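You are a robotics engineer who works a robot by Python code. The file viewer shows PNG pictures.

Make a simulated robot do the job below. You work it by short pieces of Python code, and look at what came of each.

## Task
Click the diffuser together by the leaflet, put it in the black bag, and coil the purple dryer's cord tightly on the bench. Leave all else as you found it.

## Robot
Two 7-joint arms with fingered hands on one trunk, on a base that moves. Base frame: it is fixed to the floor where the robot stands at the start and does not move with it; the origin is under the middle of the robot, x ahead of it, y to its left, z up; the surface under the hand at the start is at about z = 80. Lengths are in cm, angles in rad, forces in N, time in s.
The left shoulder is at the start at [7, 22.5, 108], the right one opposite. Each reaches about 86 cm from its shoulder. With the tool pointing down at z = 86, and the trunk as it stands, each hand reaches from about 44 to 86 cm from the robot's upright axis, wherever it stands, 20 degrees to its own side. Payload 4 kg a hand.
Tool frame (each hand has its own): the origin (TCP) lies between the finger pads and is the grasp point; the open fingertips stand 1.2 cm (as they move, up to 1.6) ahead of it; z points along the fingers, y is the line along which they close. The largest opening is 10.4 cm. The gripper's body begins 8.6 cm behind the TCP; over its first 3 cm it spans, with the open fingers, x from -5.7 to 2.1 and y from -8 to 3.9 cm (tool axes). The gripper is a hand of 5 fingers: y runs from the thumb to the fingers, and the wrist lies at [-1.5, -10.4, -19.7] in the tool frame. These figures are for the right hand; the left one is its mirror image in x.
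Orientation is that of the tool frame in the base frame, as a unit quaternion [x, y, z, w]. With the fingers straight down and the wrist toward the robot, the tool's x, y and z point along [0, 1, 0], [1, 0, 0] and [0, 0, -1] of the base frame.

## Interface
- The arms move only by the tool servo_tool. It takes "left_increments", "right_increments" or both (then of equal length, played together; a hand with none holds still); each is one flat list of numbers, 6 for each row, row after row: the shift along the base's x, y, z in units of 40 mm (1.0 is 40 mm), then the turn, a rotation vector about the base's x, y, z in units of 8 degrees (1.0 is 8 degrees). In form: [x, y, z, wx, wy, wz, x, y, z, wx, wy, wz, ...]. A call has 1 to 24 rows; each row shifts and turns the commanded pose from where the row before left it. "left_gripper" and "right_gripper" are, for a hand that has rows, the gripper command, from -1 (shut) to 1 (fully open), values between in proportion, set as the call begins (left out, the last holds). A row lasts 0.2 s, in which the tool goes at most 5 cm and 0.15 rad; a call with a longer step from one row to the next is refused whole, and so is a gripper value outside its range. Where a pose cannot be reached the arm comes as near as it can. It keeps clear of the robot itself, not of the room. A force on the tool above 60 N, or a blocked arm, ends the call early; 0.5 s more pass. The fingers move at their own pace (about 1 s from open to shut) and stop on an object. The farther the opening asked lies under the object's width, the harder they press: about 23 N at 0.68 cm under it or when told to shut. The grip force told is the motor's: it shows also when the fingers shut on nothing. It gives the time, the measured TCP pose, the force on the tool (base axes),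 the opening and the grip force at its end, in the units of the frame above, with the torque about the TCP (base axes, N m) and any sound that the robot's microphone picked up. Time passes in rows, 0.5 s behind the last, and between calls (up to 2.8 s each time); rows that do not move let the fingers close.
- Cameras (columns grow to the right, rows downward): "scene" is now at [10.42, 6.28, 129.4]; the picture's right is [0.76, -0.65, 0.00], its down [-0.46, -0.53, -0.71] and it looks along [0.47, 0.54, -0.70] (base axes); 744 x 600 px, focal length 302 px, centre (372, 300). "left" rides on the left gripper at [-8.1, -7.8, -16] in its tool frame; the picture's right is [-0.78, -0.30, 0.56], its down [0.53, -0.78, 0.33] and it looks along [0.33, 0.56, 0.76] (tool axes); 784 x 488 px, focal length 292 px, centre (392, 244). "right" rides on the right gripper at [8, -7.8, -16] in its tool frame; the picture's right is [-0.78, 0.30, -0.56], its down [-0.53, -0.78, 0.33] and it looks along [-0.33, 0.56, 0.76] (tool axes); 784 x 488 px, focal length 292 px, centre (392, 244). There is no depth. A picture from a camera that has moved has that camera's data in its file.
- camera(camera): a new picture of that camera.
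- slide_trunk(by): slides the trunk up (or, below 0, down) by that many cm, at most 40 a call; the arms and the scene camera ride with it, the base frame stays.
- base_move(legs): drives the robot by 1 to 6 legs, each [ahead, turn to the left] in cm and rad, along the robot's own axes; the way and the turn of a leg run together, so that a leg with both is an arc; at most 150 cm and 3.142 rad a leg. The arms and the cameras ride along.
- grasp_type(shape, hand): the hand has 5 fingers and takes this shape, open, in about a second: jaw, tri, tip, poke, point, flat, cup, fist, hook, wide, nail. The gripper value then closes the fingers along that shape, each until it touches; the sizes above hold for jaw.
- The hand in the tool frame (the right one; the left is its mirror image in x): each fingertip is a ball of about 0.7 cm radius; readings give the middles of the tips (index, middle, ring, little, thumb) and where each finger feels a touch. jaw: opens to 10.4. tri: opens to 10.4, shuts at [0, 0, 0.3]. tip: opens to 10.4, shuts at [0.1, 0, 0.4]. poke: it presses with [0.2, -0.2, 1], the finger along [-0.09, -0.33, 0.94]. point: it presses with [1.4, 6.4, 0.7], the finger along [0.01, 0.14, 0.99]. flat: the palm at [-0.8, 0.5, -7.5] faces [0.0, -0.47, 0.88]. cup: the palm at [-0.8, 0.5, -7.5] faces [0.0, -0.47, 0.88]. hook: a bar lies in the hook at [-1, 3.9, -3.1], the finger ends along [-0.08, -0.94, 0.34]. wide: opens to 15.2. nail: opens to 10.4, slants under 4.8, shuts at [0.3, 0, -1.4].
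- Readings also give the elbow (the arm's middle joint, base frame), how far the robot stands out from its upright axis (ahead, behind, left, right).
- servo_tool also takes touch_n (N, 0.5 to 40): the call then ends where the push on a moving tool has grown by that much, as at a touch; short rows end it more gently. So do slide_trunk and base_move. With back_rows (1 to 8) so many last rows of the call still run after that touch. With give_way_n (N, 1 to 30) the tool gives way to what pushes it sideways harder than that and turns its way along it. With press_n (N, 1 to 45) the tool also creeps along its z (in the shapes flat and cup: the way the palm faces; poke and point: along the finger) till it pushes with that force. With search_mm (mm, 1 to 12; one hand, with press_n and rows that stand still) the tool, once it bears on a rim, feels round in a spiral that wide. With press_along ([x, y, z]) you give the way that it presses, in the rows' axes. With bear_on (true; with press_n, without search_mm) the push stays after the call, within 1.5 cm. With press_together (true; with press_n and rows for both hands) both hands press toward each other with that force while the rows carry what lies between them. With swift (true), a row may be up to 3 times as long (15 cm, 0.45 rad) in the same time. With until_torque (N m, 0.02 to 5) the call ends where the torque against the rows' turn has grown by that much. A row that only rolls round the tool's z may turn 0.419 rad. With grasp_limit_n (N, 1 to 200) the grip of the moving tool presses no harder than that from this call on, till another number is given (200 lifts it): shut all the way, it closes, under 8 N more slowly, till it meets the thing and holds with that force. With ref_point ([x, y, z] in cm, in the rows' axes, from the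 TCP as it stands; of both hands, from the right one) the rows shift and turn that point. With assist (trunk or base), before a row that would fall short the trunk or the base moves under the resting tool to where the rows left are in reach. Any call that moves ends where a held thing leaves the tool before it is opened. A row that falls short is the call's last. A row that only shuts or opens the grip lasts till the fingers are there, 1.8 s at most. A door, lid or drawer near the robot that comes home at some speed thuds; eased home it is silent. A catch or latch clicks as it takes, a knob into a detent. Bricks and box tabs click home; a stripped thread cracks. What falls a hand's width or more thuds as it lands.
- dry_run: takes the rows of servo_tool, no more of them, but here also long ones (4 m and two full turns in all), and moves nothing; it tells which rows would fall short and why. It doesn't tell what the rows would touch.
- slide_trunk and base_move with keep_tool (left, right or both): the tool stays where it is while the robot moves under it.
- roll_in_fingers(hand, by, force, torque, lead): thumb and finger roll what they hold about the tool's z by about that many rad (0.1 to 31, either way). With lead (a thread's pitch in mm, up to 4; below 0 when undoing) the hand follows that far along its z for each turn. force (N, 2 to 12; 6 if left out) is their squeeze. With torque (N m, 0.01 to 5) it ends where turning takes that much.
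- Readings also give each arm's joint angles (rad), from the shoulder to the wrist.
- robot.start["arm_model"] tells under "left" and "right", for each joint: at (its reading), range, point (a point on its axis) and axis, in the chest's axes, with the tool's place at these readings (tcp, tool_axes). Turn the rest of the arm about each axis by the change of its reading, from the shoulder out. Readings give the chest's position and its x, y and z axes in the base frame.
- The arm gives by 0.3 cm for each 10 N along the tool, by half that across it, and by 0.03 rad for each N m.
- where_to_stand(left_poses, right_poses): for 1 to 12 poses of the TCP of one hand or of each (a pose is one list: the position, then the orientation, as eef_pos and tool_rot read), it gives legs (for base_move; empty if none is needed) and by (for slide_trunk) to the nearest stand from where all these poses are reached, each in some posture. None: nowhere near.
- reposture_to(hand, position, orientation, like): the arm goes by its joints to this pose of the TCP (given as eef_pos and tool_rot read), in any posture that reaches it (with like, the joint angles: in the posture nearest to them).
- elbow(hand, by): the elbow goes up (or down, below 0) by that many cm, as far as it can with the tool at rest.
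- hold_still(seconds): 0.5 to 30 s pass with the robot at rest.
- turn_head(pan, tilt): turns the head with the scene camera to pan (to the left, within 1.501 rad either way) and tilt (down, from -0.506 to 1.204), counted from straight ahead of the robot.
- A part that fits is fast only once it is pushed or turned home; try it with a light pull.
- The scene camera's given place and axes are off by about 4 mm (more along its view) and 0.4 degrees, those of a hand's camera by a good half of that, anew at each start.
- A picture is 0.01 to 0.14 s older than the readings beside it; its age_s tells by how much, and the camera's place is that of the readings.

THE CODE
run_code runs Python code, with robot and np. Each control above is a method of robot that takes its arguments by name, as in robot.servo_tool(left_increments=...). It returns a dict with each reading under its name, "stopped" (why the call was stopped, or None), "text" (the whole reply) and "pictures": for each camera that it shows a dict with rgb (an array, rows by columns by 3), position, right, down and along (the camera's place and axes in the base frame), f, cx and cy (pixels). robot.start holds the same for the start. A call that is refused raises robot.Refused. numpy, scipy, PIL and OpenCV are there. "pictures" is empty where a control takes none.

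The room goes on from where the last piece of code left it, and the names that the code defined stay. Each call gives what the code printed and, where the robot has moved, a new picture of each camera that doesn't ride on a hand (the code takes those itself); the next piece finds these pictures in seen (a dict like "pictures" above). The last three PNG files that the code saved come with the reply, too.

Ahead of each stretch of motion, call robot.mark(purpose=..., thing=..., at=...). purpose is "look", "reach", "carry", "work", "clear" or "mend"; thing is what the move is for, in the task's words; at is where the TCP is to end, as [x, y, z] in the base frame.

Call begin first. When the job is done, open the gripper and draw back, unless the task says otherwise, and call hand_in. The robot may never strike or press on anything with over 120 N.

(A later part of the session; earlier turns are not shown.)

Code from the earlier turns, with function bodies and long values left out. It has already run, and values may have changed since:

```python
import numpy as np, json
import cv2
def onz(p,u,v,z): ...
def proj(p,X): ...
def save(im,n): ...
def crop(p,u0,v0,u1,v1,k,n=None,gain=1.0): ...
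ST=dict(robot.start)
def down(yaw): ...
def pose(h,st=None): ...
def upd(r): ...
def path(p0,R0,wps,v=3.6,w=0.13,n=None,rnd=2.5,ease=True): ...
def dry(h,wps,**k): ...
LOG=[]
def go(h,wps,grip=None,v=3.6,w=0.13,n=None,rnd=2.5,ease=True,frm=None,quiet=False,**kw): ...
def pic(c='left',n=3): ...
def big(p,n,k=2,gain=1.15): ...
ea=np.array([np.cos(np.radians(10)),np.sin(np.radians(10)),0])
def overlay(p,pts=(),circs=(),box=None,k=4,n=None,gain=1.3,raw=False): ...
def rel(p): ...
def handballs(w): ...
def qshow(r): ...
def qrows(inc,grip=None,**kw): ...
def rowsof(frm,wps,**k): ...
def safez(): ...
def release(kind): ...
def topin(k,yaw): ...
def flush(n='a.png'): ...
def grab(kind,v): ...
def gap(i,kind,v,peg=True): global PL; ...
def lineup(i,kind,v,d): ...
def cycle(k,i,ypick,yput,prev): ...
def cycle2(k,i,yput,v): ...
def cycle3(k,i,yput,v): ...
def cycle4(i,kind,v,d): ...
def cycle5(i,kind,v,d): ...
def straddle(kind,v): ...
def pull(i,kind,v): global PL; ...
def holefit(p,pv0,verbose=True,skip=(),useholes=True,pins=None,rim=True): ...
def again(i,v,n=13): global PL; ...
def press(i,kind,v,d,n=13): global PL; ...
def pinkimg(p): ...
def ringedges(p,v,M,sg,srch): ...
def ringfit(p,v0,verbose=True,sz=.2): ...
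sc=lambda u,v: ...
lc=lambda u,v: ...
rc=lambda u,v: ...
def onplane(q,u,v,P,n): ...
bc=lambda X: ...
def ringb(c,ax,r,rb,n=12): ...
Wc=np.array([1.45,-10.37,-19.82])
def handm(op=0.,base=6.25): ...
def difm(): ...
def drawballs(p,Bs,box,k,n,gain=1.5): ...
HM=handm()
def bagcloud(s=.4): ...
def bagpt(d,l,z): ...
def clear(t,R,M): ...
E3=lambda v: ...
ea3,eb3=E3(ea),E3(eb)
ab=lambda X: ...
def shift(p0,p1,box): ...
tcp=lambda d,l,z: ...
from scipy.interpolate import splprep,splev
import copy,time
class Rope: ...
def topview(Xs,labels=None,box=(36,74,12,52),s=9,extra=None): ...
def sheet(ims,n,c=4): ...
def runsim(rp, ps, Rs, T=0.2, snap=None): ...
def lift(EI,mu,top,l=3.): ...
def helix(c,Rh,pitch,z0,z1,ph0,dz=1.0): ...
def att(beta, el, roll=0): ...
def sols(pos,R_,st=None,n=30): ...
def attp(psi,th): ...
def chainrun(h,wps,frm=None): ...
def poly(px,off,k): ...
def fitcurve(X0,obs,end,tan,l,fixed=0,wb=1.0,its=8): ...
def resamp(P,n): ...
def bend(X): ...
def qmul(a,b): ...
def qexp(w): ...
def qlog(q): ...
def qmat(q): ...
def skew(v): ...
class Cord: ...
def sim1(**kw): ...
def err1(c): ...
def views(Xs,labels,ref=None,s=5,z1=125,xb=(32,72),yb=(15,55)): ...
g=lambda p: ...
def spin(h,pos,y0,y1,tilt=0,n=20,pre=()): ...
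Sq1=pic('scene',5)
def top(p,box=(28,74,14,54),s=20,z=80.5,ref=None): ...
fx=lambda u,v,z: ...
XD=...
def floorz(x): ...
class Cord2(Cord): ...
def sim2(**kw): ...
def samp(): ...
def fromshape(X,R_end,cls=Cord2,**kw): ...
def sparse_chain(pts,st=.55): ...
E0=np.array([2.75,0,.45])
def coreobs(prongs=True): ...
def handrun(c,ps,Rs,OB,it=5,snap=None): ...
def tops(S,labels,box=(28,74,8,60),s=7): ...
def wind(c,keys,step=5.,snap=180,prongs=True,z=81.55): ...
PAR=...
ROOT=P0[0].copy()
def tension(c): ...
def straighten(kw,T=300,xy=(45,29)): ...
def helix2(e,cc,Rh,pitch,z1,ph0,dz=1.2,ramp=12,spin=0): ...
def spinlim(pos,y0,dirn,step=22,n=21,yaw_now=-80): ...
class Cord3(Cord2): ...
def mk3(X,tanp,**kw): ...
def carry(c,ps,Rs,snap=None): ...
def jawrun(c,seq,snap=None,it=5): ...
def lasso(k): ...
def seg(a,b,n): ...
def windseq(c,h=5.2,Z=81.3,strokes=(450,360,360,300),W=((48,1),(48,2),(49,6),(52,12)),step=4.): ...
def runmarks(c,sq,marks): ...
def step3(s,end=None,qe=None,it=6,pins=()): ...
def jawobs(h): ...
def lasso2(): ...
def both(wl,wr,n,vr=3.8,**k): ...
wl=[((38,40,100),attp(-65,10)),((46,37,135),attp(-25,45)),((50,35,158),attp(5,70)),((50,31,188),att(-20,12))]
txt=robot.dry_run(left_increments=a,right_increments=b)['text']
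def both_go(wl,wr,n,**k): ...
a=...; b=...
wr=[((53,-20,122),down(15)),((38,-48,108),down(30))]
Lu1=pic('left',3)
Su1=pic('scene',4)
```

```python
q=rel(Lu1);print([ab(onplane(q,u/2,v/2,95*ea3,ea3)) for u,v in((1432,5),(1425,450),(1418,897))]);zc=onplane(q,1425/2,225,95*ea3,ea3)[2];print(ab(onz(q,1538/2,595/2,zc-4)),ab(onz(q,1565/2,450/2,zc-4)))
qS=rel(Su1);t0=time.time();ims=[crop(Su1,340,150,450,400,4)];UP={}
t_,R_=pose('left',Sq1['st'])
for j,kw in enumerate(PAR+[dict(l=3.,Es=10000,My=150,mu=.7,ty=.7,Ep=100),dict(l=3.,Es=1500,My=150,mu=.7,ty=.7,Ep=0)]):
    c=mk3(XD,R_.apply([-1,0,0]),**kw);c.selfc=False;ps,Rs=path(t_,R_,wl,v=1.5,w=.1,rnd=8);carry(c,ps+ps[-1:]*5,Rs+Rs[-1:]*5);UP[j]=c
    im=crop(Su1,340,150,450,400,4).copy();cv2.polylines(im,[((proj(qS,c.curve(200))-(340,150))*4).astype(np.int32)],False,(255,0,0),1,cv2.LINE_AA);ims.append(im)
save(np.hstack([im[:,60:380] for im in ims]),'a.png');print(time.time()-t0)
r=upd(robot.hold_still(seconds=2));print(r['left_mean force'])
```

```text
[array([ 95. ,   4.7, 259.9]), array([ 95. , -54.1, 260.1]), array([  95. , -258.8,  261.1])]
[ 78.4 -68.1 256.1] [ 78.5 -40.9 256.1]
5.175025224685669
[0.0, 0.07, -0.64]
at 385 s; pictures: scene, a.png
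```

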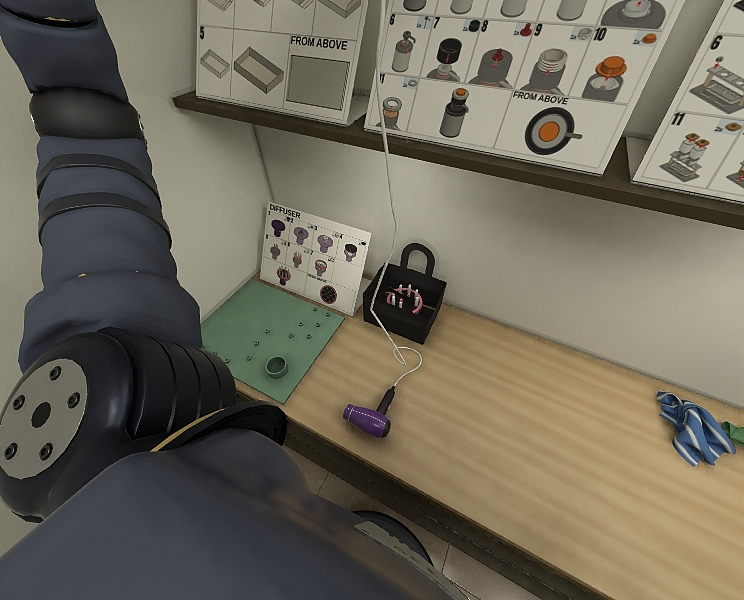

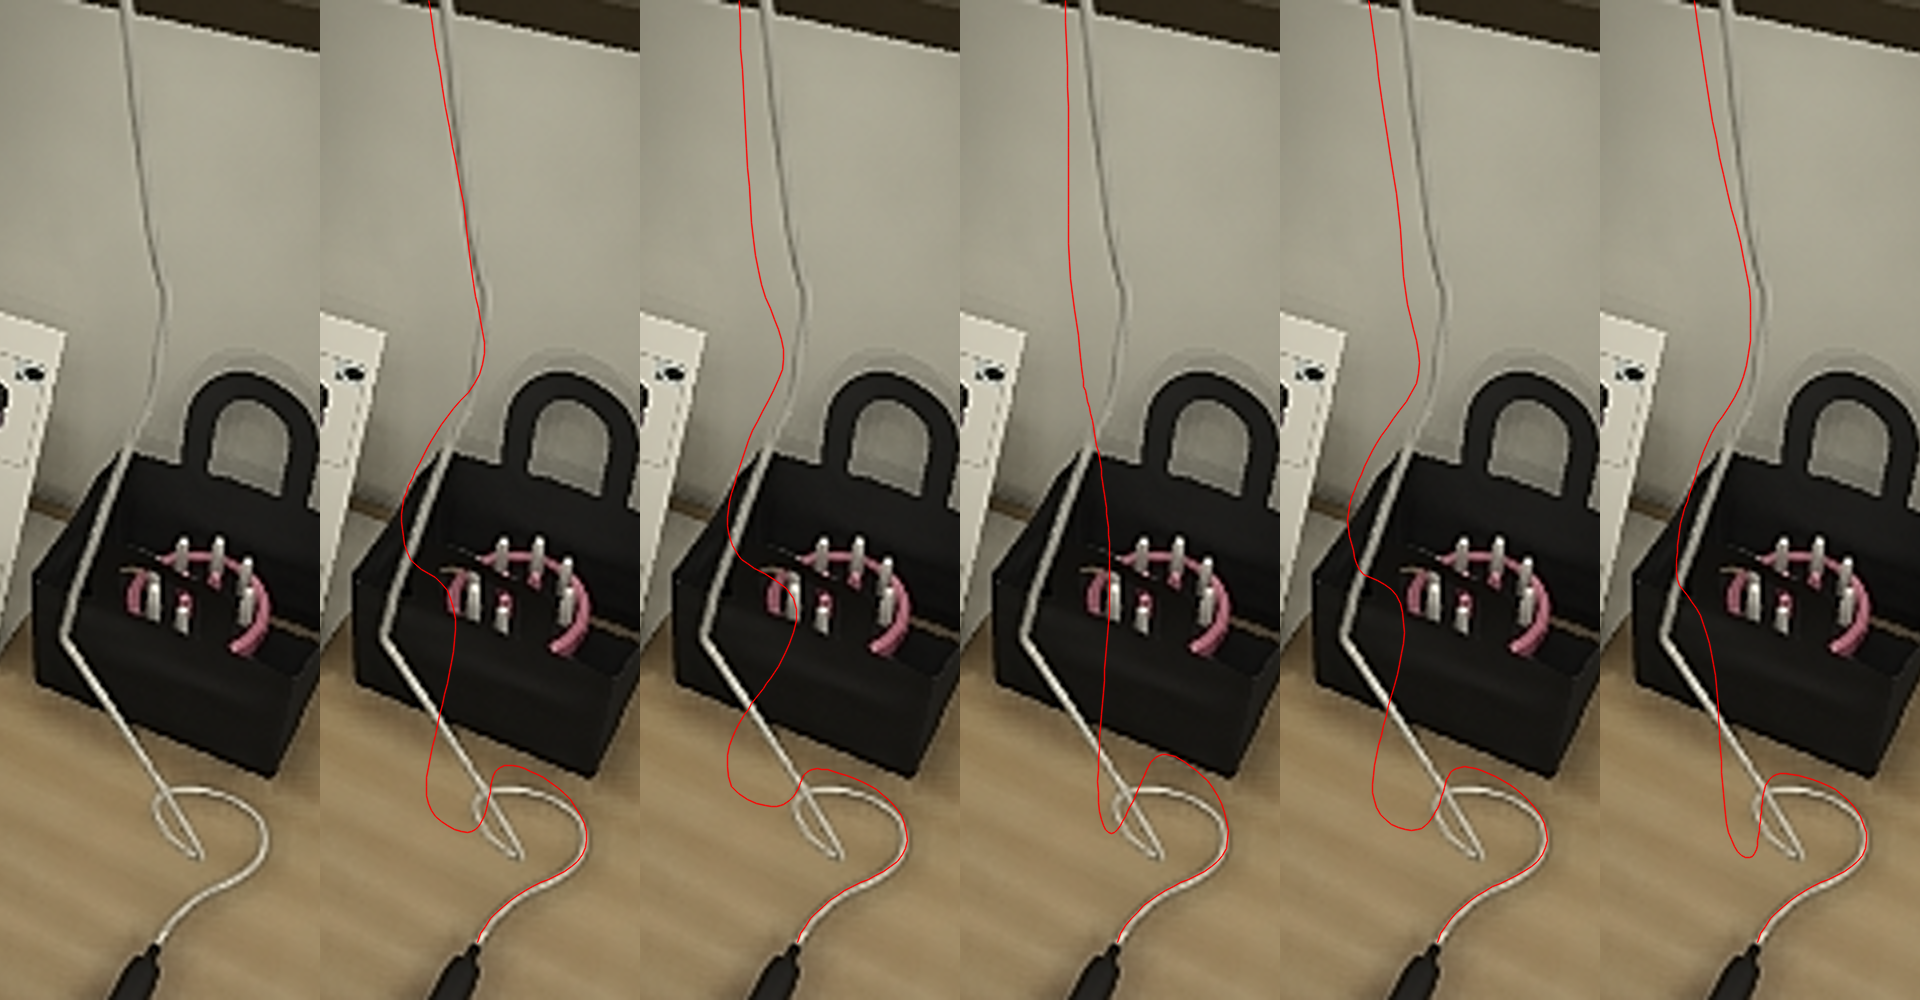

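```python
robot.mark(purpose='work',thing="purple dryer's cord (draw it straight toward the free bench)",at=[51,6,213])
r=upd(robot.base_move(legs=[[0,-0.524]]));qshow(r);print(r['robot x, y, heading'],r['stopped'],r['chest position'])
wp=[((51,6,212.5),att(-42,40))]
txt=dry('left',wp);print(txt.split('\n')[0])
if txt.startswith('every'):
    r=go('left',wp,v=2.6)
    r=qrows([[0,0,0]]*3);print(ST['left_joint angles'],ST['left_elbow'])
Su2=pic('scene',4);c=proj(rel(Su2),ROOT);print(c);crop(Su2,c[0]-70,c[1]-170,c[0]+110,c[1]+70,4,'a.png')
```

```text
t=386.9 pos=[60.12, 4.82, 187.93] F=[0.3, 1.8, -0.5] w=2.42 gf=8.7 ['left_touch: [[-0.02, 1.37, 0.4], -, -, -, [-0.02, -1.26, 0.16]]']
[6.53, -0.13, -0.533] None [6.56, 0.1, 143.76]
every row is in reach
t=390.4 stop=None pos=[50.75, 5.65, 212.56] F=[1.0, 0.2, -1.7] M=[0.02, 0.0, -0.01] w=2.42 gf=8.6 rpy [-123.77  -22.96   18.17]
   | left_touch: [[0.0, 1.42, 0.37], -, -, -, [0.01, -1.34, 0.17]]
   | left joints allow a turn about the tool's z of: [1.92, -0.873]
t=391.6 pos=[50.75, 5.66, 212.55] F=[0.25, -0.14, -0.62] w=2.58 gf=8.6 ['left_touch: [[0.05, 1.32, 0.33], -, -, -, [-0.09, -1.4, 0.2]]']
[2.482, 0.606, -0.71, 1.136, 0.888, -0.969, 1.897] [46.84, 22.96, 166.5]
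[302.38 393.89]
at 392 s; pictures: scene, a.png
```

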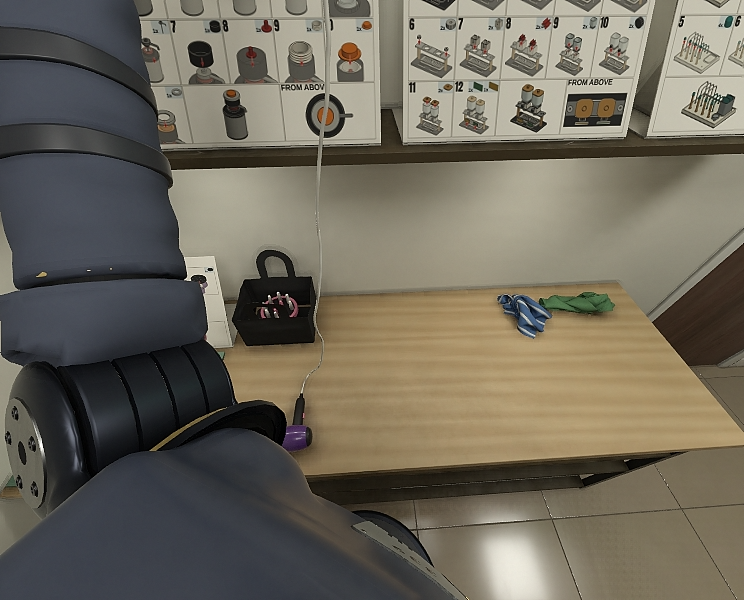

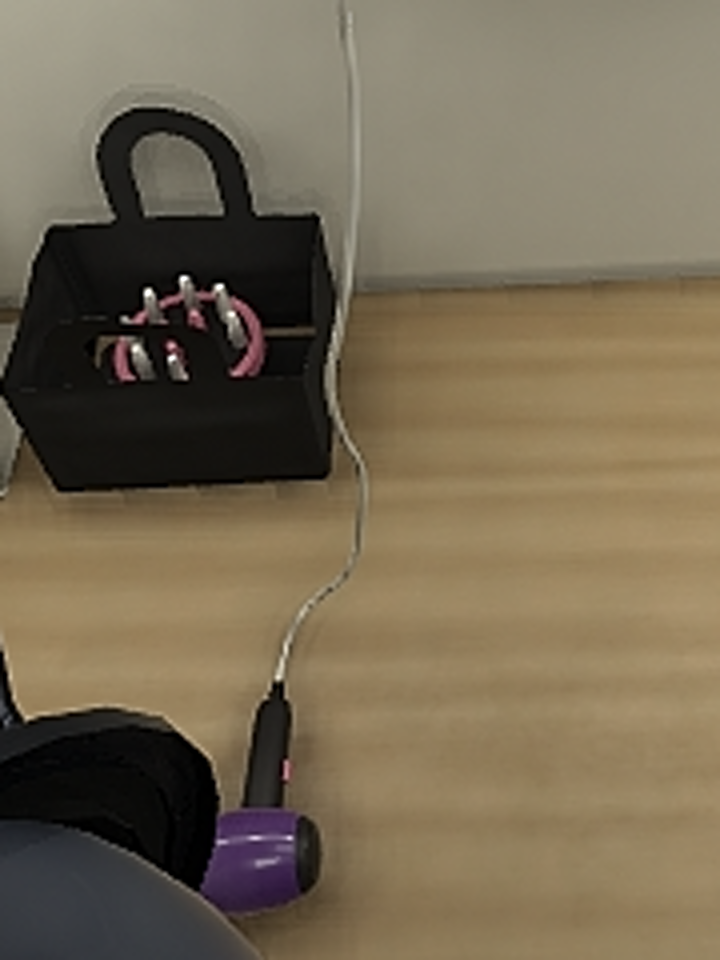

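```python
r=qrows([[0,-.2,1.0],[0,-.2,1.0],[0,-.1,.8],[0,-.1,.5],[0,0,0],[0,0,0],[0,0,0],[0,0,0]])
Su3=pic('scene',4);Lu3=pic('left',3);a=crop(Su3,c[0]-70,c[1]-170,c[0]+110,c[1]+70,4);b=crop(Lu3,300,200,480,440,4);save(np.hstack([a,b]),'a.png')
```

```text
t=394.1 pos=[50.75, 5.22, 215.83] F=[-0.3, -0.09, -0.68] w=2.6 gf=9.0 ['left_touch: [[-0.02, 1.34, 0.35], -, -, -, [-0.05, -1.34, 0.21]]']
at 396 s; pictures: scene, a.png
```

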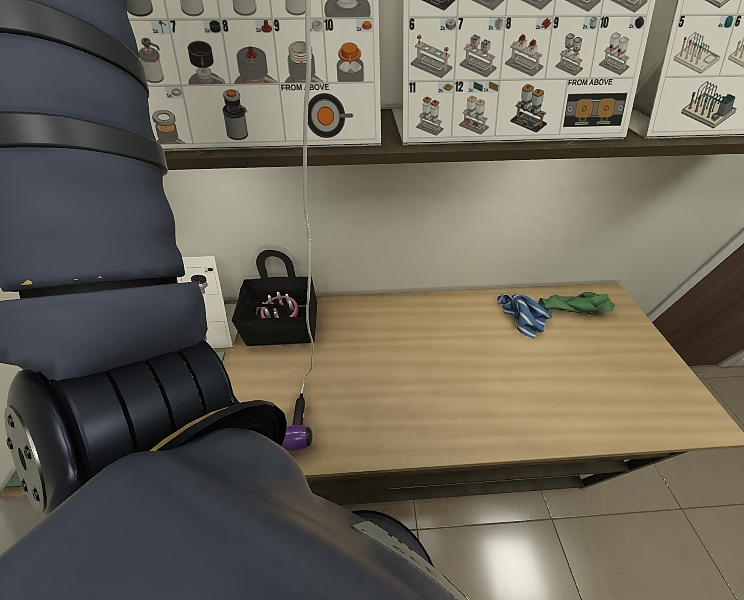

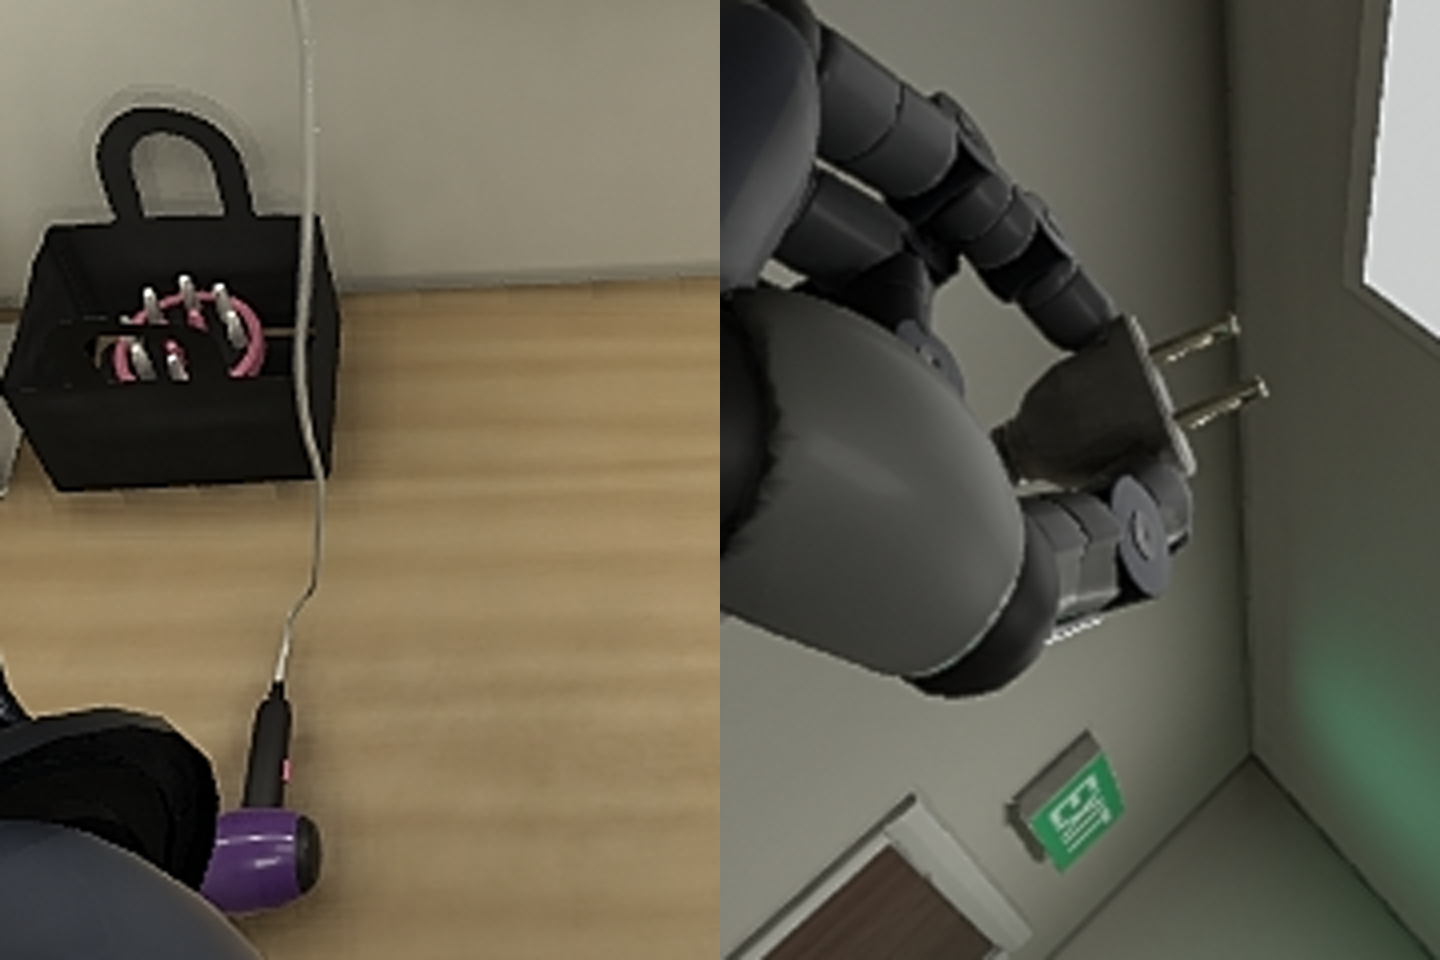

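```python
shL=np.array(ST['chest position'])+np.array(ST['chest axes']).T@np.array([7,22.5,0]);print(shL)
def las(endw):
    return [((57,-12,206),att(-45,38)),((62,-28,190),att(-50,32)),((65,-45,170),att(-58,20)),((65,-54,147),att(-60,0)),((55,-52,127),attp(-10,60)),((47,-38,113),attp(15,35))]+endw
eA=[((45,-24,100),attp(60,15)),((45,-14,89),down(110)),((46,-7,84),down(150)),((47,2,81.7),down(175))]
eB=[((45,-24,100),attp(-60,15)),((45,-14,89),down(-120)),((46,-7,84),down(-160)),((47,2,81.7),down(-185))]
for w in las([]): print(np.linalg.norm(np.array(w[0])+w[1].apply(Wc)-shL).round(1),end=' ')
print()
for W in ((47,3),(46,6),(49,0)):
    print(W,'A',chainrun('left',las(eA)+[((*W,81.4),down(y)) for y in range(195,330,20)]).split('\n')[0][:210])
    print(W,'B',chainrun('left',las(eB)+[((*W,81.4),down(y)) for y in range(-205,-360,-20)]).split('\n')[0][:210])
```

```text
[ 24.    15.82 143.95]
54.7 52.2 56.1 59.1 54.6 48.0 
(47, 3) A left hand would fall short: row 7, 8, 9, 10, 11, 12, 13, 14 (row 7: joint 6, 7 at its end (1 is at the shoulder); short by 2.1 cm and 0.105 rad; another posture of the arm reaches the last pose; with assist the
(47, 3) B every row is in reach
(46, 6) A left hand would fall short: row 7, 8, 9, 10, 11, 12, 13, 14 (row 7: joint 6, 7 at its end (1 is at the shoulder); short by 2.1 cm and 0.105 rad; another posture of the arm reaches the last pose; with assist the
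(46, 6) B every row is in reach
(49, 0) A left hand would fall short: row 7, 8, 9, 10, 11, 12, 13, 14 (row 7: joint 6, 7 at its end (1 is at the shoulder); short by 2.1 cm and 0.105 rad; another posture of the arm reaches the last pose; with assist the
(49, 0) B every row is in reach
at 397 s; pictures: scene
```

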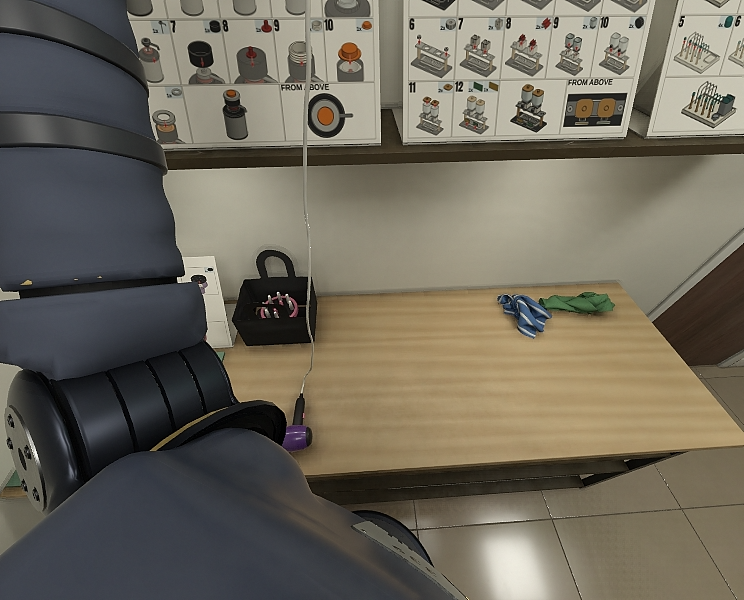

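```python
for W in ((47,3),(46,6),(49,0),(51,10)):
    ys=list(range(-235,-560,-25))[:14]
    print(W,chainrun('left',las(eB)+[((*W,81.4),down(y)) for y in ys]).split('\n')[0][:230]);
print({i+11:y for i,y in enumerate(ys)})
```

```text
(47, 3) left hand would fall short: row 16, 17, 18, 19, 20, 21, 22, 23 (row 16: joint 3, 5 at its end (1 is at the shoulder); short by 0.2 cm and 0.105 rad; another posture of the arm reaches the last pose; with assist the robot looks for
(46, 6) left hand would fall short: row 16, 17, 18, 19, 20, 21, 22, 23 (row 16: joint 3, 5 at its end (1 is at the shoulder); short by 0.2 cm and 0.192 rad; another posture of the arm reaches the last pose; with assist the robot looks for
(49, 0) left hand would fall short: row 17, 18, 19, 20, 21, 22, 23 (row 17: joint 3, 5 at its end (1 is at the shoulder); short by 0.1 cm and 0.454 rad; another posture of the arm reaches the last pose; with assist the robot looks for a p
(51, 10) left hand would fall short: row 16, 17, 18, 19, 20, 21, 22, 23 (row 16: joint 3, 5 at its end (1 is at the shoulder); short by 0.2 cm and 0.297 rad; another posture of the arm reaches the last pose; with assist the robot looks for
{11: -235, 12: -260, 13: -285, 14: -310, 15: -335, 16: -360, 17: -385, 18: -410, 19: -435, 20: -460, 21: -485, 22: -510, 23: -535}
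at 397 s; pictures: scene
```

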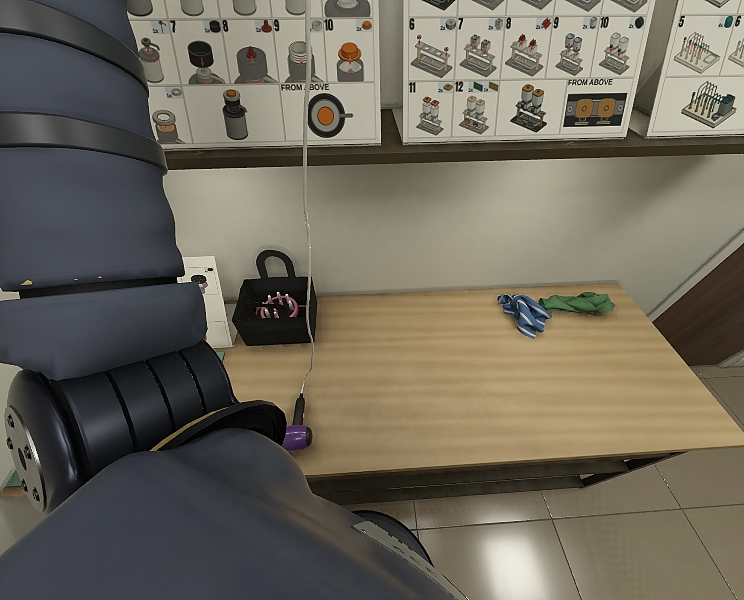

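```python
L1=[((61,-12,207),att(-42,38)),((67,-28,190),att(-46,32)),((69,-44,169),att(-54,20)),((68,-53,147),att(-57,0))]
L2=[((57,-52,127),attp(-15,60)),((47.5,-38,113),attp(-25,35)),((45,-24,100),attp(-65,15)),((45,-14,89),down(-125)),((46,-7,84),down(-165)),((47.5,1,81.9),down(-180))]
print(chainrun('left',L1+L2).split('\n')[0][:200])
t,R=pose('left');t0=time.time();S=[];NOW={}
t_,R_=pose('left',Lu1['st'])
for j in (0,1,3):
    c=copy.deepcopy(UP[j]);ps,Rs=path(t_,R_,[((60,5,188),att(-50,12)),(t,R)],v=1.5,w=.1,rnd=1);carry(c,ps,Rs);NOW[j]=copy.deepcopy(c)
    ps,Rs=path(t,R,L1,v=1.3,w=.1,rnd=8);carry(c,ps,Rs);S.append((c.x[1:].copy(),None))
    ps,Rs=path(ps[-1],Rs[-1],L2,v=1.3,w=.1,rnd=8);carry(c,ps,Rs);S.append((c.x[1:].copy(),None))
print(time.time()-t0);sheet(tops(S,['']*6,s=5,box=(30,90,-65,40)),'a.png',2)
ps,Rs=path(t,R,L1,v=3.,rnd=8);print(max(np.linalg.norm(p_+R_.apply(E0)-ROOT) for p_,R_ in zip(ps,Rs)),max((p_+R_.apply(HM[:,:3]))[:,:2]@ea[:2] for p_,R_ in list(zip(ps,Rs))[-1:]).max())
```

```text
every row is in reach
7.0506062507629395
134.9201328772584 64.35991686275163
at 397 s; pictures: scene, a.png
```

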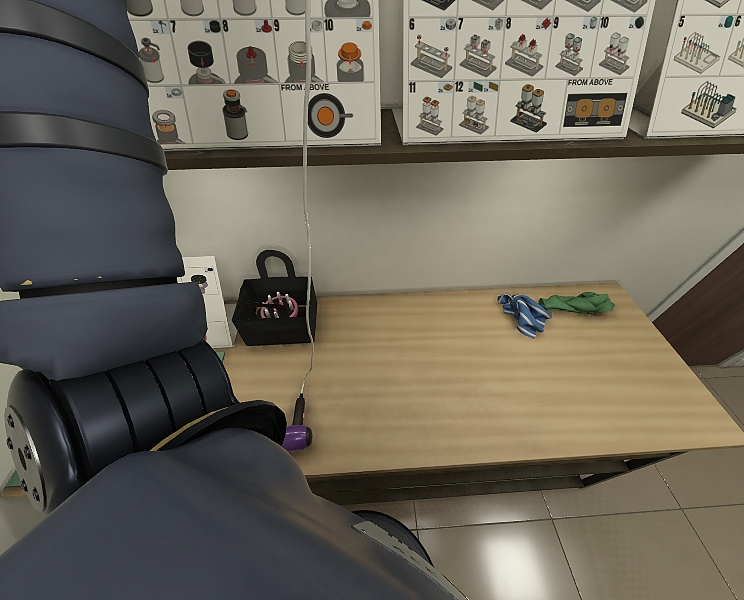

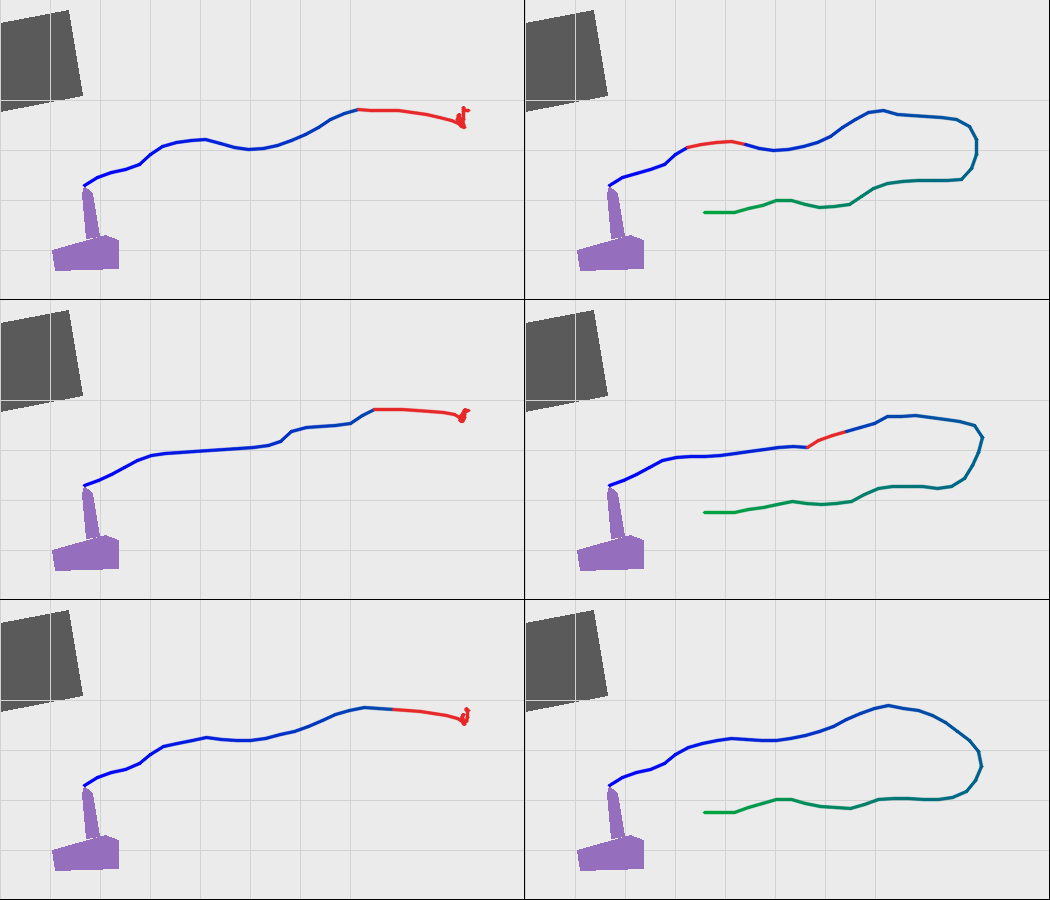

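```python
robot.mark(purpose='work',thing="purple dryer's cord (lay it out in a wide loop for winding)",at=[47.5,1,81.9])
r=go('left',L1+L2[:1],v=3.2,rnd=8)
print(ST['left_joint angles'],ST['left_elbow'])
Sv1=pic('scene',3)
```

```text
t=405.7 stop=None pos=[56.99, -52.1, 126.95] F=[-0.6, 0.1, 0.4] M=[-0.01, 0.04, 0.01] w=2.4 gf=9.0 rpy [-59.73   0.17 -14.72]
   | left_touch: [[-0.08, 1.43, 0.44], -, -, -, [-0.14, -1.36, 0.12]]
   | left joints allow a turn about the tool's z of: [1.571, -1.222]
[1.314, 0.035, -1.428, 1.148, 0.456, -0.656, 2.169] [51.15, -0.95, 136.02]
at 406 s; pictures: scene
```

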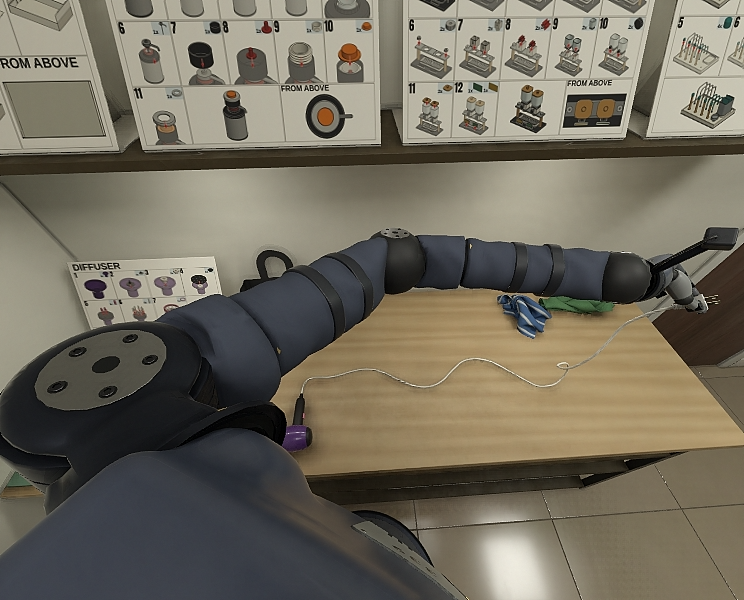

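```python
Sv1=pic('scene',6);Rv1=pic('right',3);Lv1=pic('left',3)
crop(Sv1,480,280,730,420,6,'a.png');save(top(Sv1,(36,86,-72,30),13),'b.png');save(np.hstack([Rv1['rgb'],Lv1['rgb']]),'c.png')
```

```text
at 407 s; pictures: a.png, b.png, c.png
```

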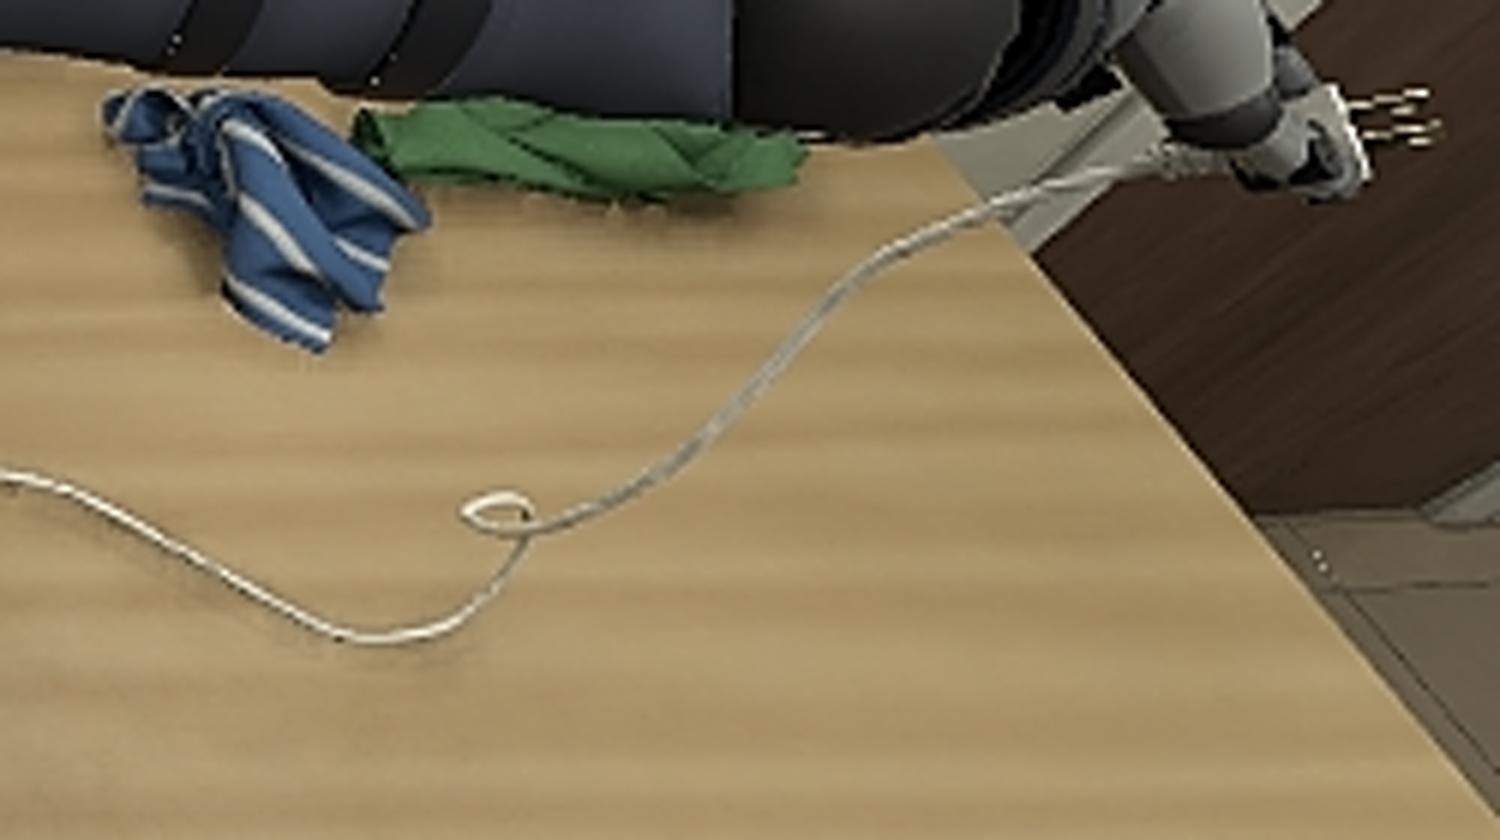

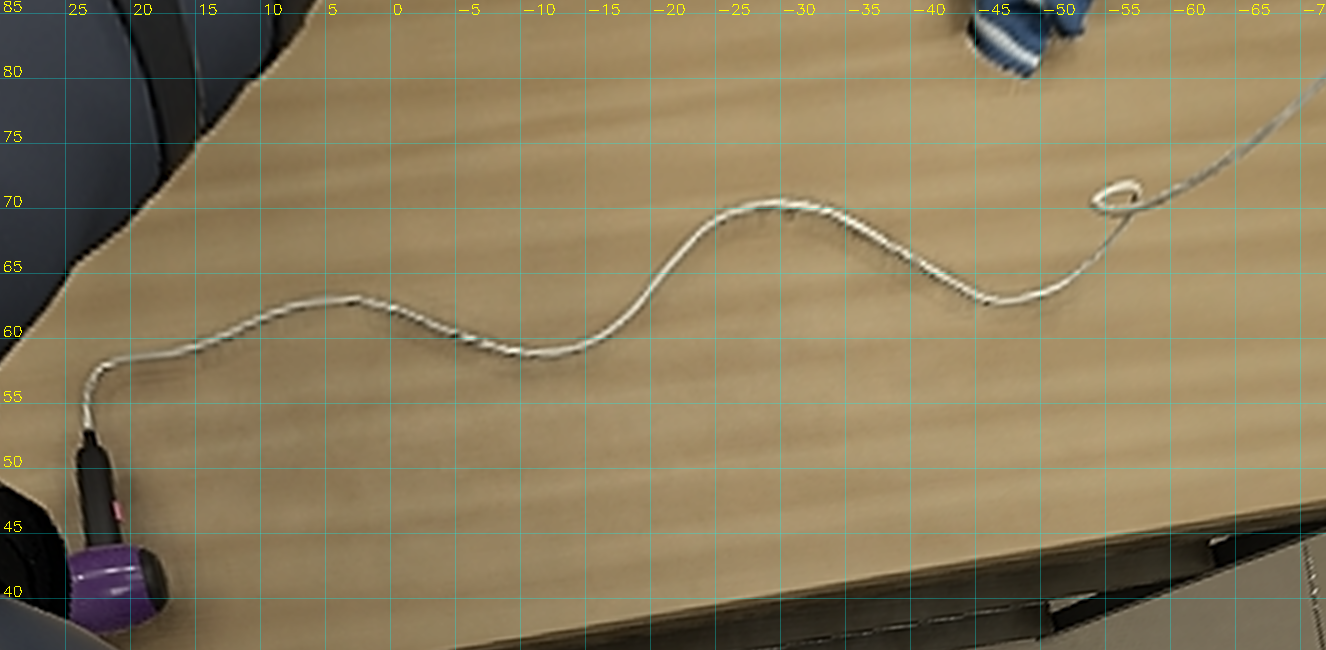

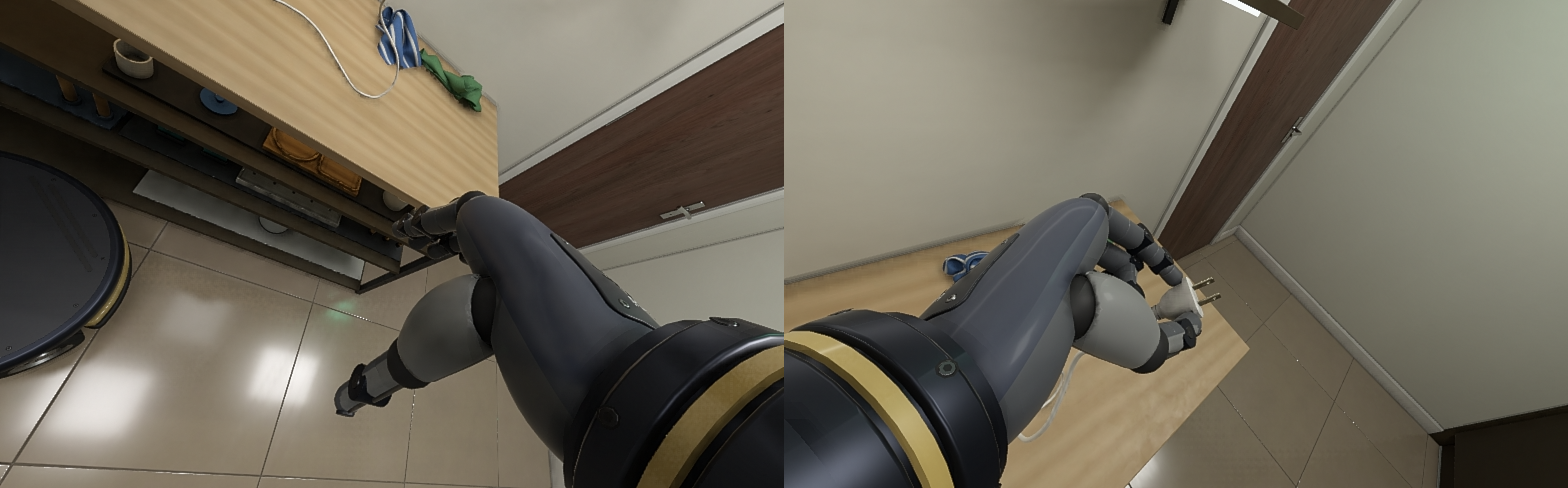

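```python
robot.mark(purpose='work',thing="purple dryer's cord (close the wide loop, plug to the winding place)",at=[47.5,0,82.3])
L2b=L2[1:-1]+[((47.5,0,82.4),down(-178))]
r=go('left',L2b,v=2.6,w=.125,rnd=8)
print(ST['left_joint angles'],ST['left_elbow'])
Sv2=pic('scene',6);Lv2=pic('left',3);Rv2=pic('right',3)
save(top(Sv2,(34,84,-62,30),15),'a.png');big(Lv2,'b.png')
```

```text
t=414.4 stop=None pos=[47.43, 0.02, 82.33] F=[-0.3, 0.1, -0.2] M=[0.01, 0.03, -0.03] w=2.5 gf=9.3 rpy [  -0.16    0.   -178.06]
   | left_touch: [[-0.04, 1.4, 0.4], -, -, -, [-0.01, -1.23, 0.19]]
   | left joints allow a turn about the tool's z of: [3.142, -5.585]
[1.058, 0.485, -2.234, 1.11, -0.84, 0.906, 0.768] [53.06, 14.8, 128.17]
at 414 s; pictures: scene, a.png, b.png
```

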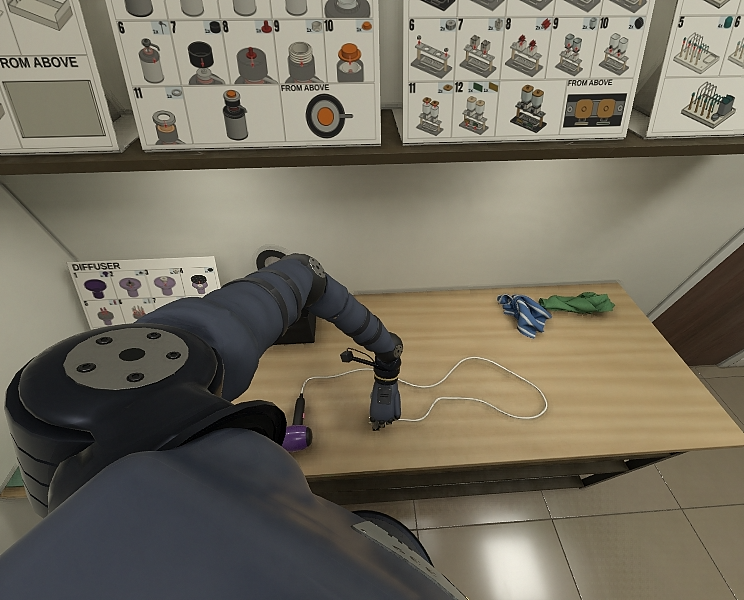

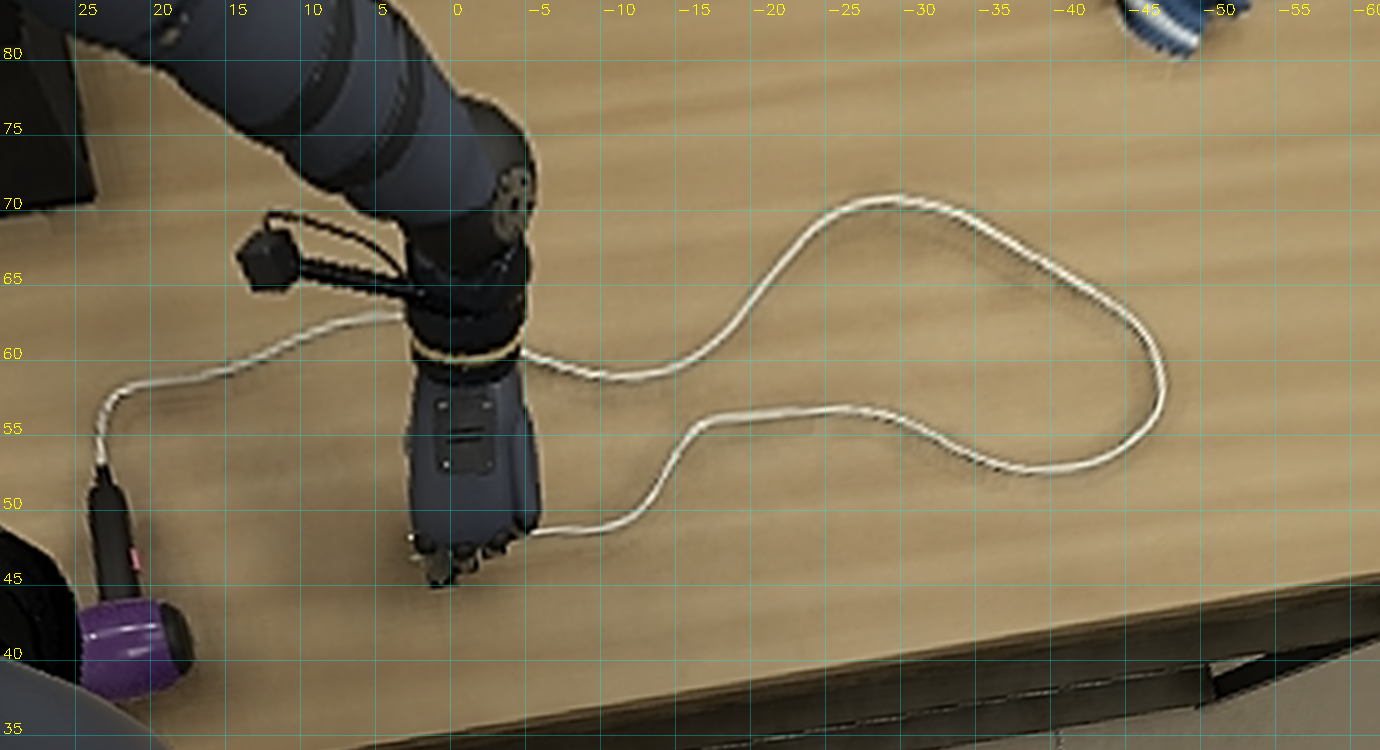

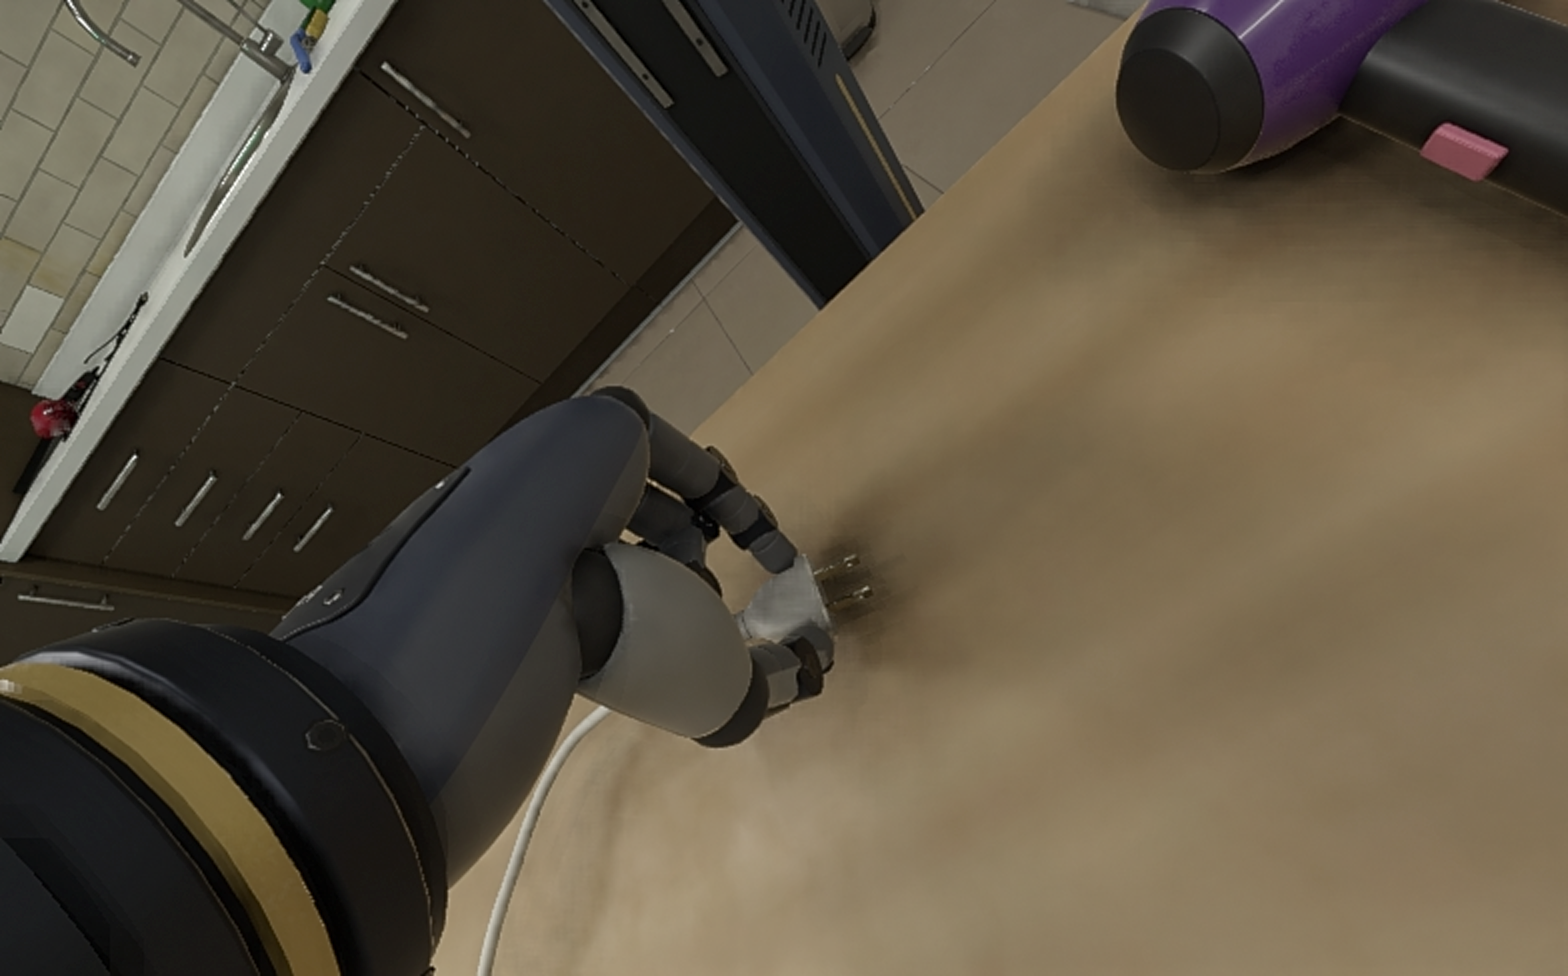

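```python
qS,qL,qR=rel(Sv2),rel(Lv2),rel(Rv2)
f2=lambda u,v,z=80.5:(84-v/15,30-u/15,z)
pxs=[(103,465),(102,425),(115,397),(150,384),(215,374),(270,355),(330,328),(395,316),(460,328),(530,355),(580,372),(630,377),(690,362),(745,308),(800,240),(850,207),(895,199),(960,212),(1040,258),(1110,303),(1150,342),(1162,392),(1140,435),(1095,462),(1040,470),(985,461),(935,436),(890,416),(840,409),(770,414),(715,421),(690,437),(665,478),(640,513),(605,529),(535,533)]
oE=proj(qS,resamp(np.array(splev(np.linspace(0,1,900),splprep(np.array([f2(*a) for a in pxs]).T[:2],s=0.02)[0])).T,900)@np.eye(2,3)+[0,0,80.5])
oF=poly([(607,710),(570,742),(540,790),(515,860),(497,920),(486,975)],(0,0),2)
t,R=pose('left');E3_=t+R.apply(E0);ini=np.array([f2(*a) for a in pxs]+[E3_]);ini[28:33,2]=83;ini[28:33,0]-=1;ini[28:33,1]+=.6
X0=resamp(ini,69);print(np.linalg.norm(np.diff(X0,axis=0),axis=1).sum())
XE=fitcurve(X0,[(qS,oE[:430],(0,75)),(qS,oE[430:],(55,137)),(qL,oF,(118,135))],E3_,R.apply([-1,0,0]),137.07/68,fixed=54,wb=1.)
print(np.c_[np.arange(69)*137.07/68,XE,bend(XE)][50:].round(1))
save(np.hstack([overlay(qS,pts=XE,box=(290,340,560,440),k=4,raw=True),overlay(qL,pts=XE,box=(200,288,400,488),k=2,raw=True)]),'a.png');overlay(qR,pts=XE,box=(200,0,500,150),k=4,raw=True,n='b.png')
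```

```text
137.66738094718824
[[100.8  53.9 -34.3  80.5   5.4]
 [102.8  54.8 -32.5  80.5   5.6]
 [104.8  55.6 -30.7  80.7  11.5]
 [106.8  56.1 -28.7  81.    9.8]
 [108.8  56.3 -26.7  81.3   8. ]
 [110.9  56.3 -24.7  81.4   4. ]
 [112.9  56.1 -22.7  81.4   3.4]
 [114.9  56.  -20.7  81.5   7.5]
 [116.9  55.6 -18.7  81.8  13.5]
 [118.9  54.9 -16.9  82.4  19.7]
 [120.9  53.6 -15.5  82.9  20.4]
 [123.   51.9 -14.4  82.9   8.1]
 [125.   50.2 -13.4  82.7  14.5]
 [127.   48.8 -12.1  82.5  24. ]
 [129.   48.  -10.3  82.5  16.4]
 [131.   47.8  -8.3  82.4   9.2]
 [133.   47.8  -6.4  82.2   3.1]
 [135.1  47.8  -4.5  81.9   8.1]
 [137.1  47.5  -2.5  81.9   0. ]]
at 414 s; pictures: a.png, b.png
```

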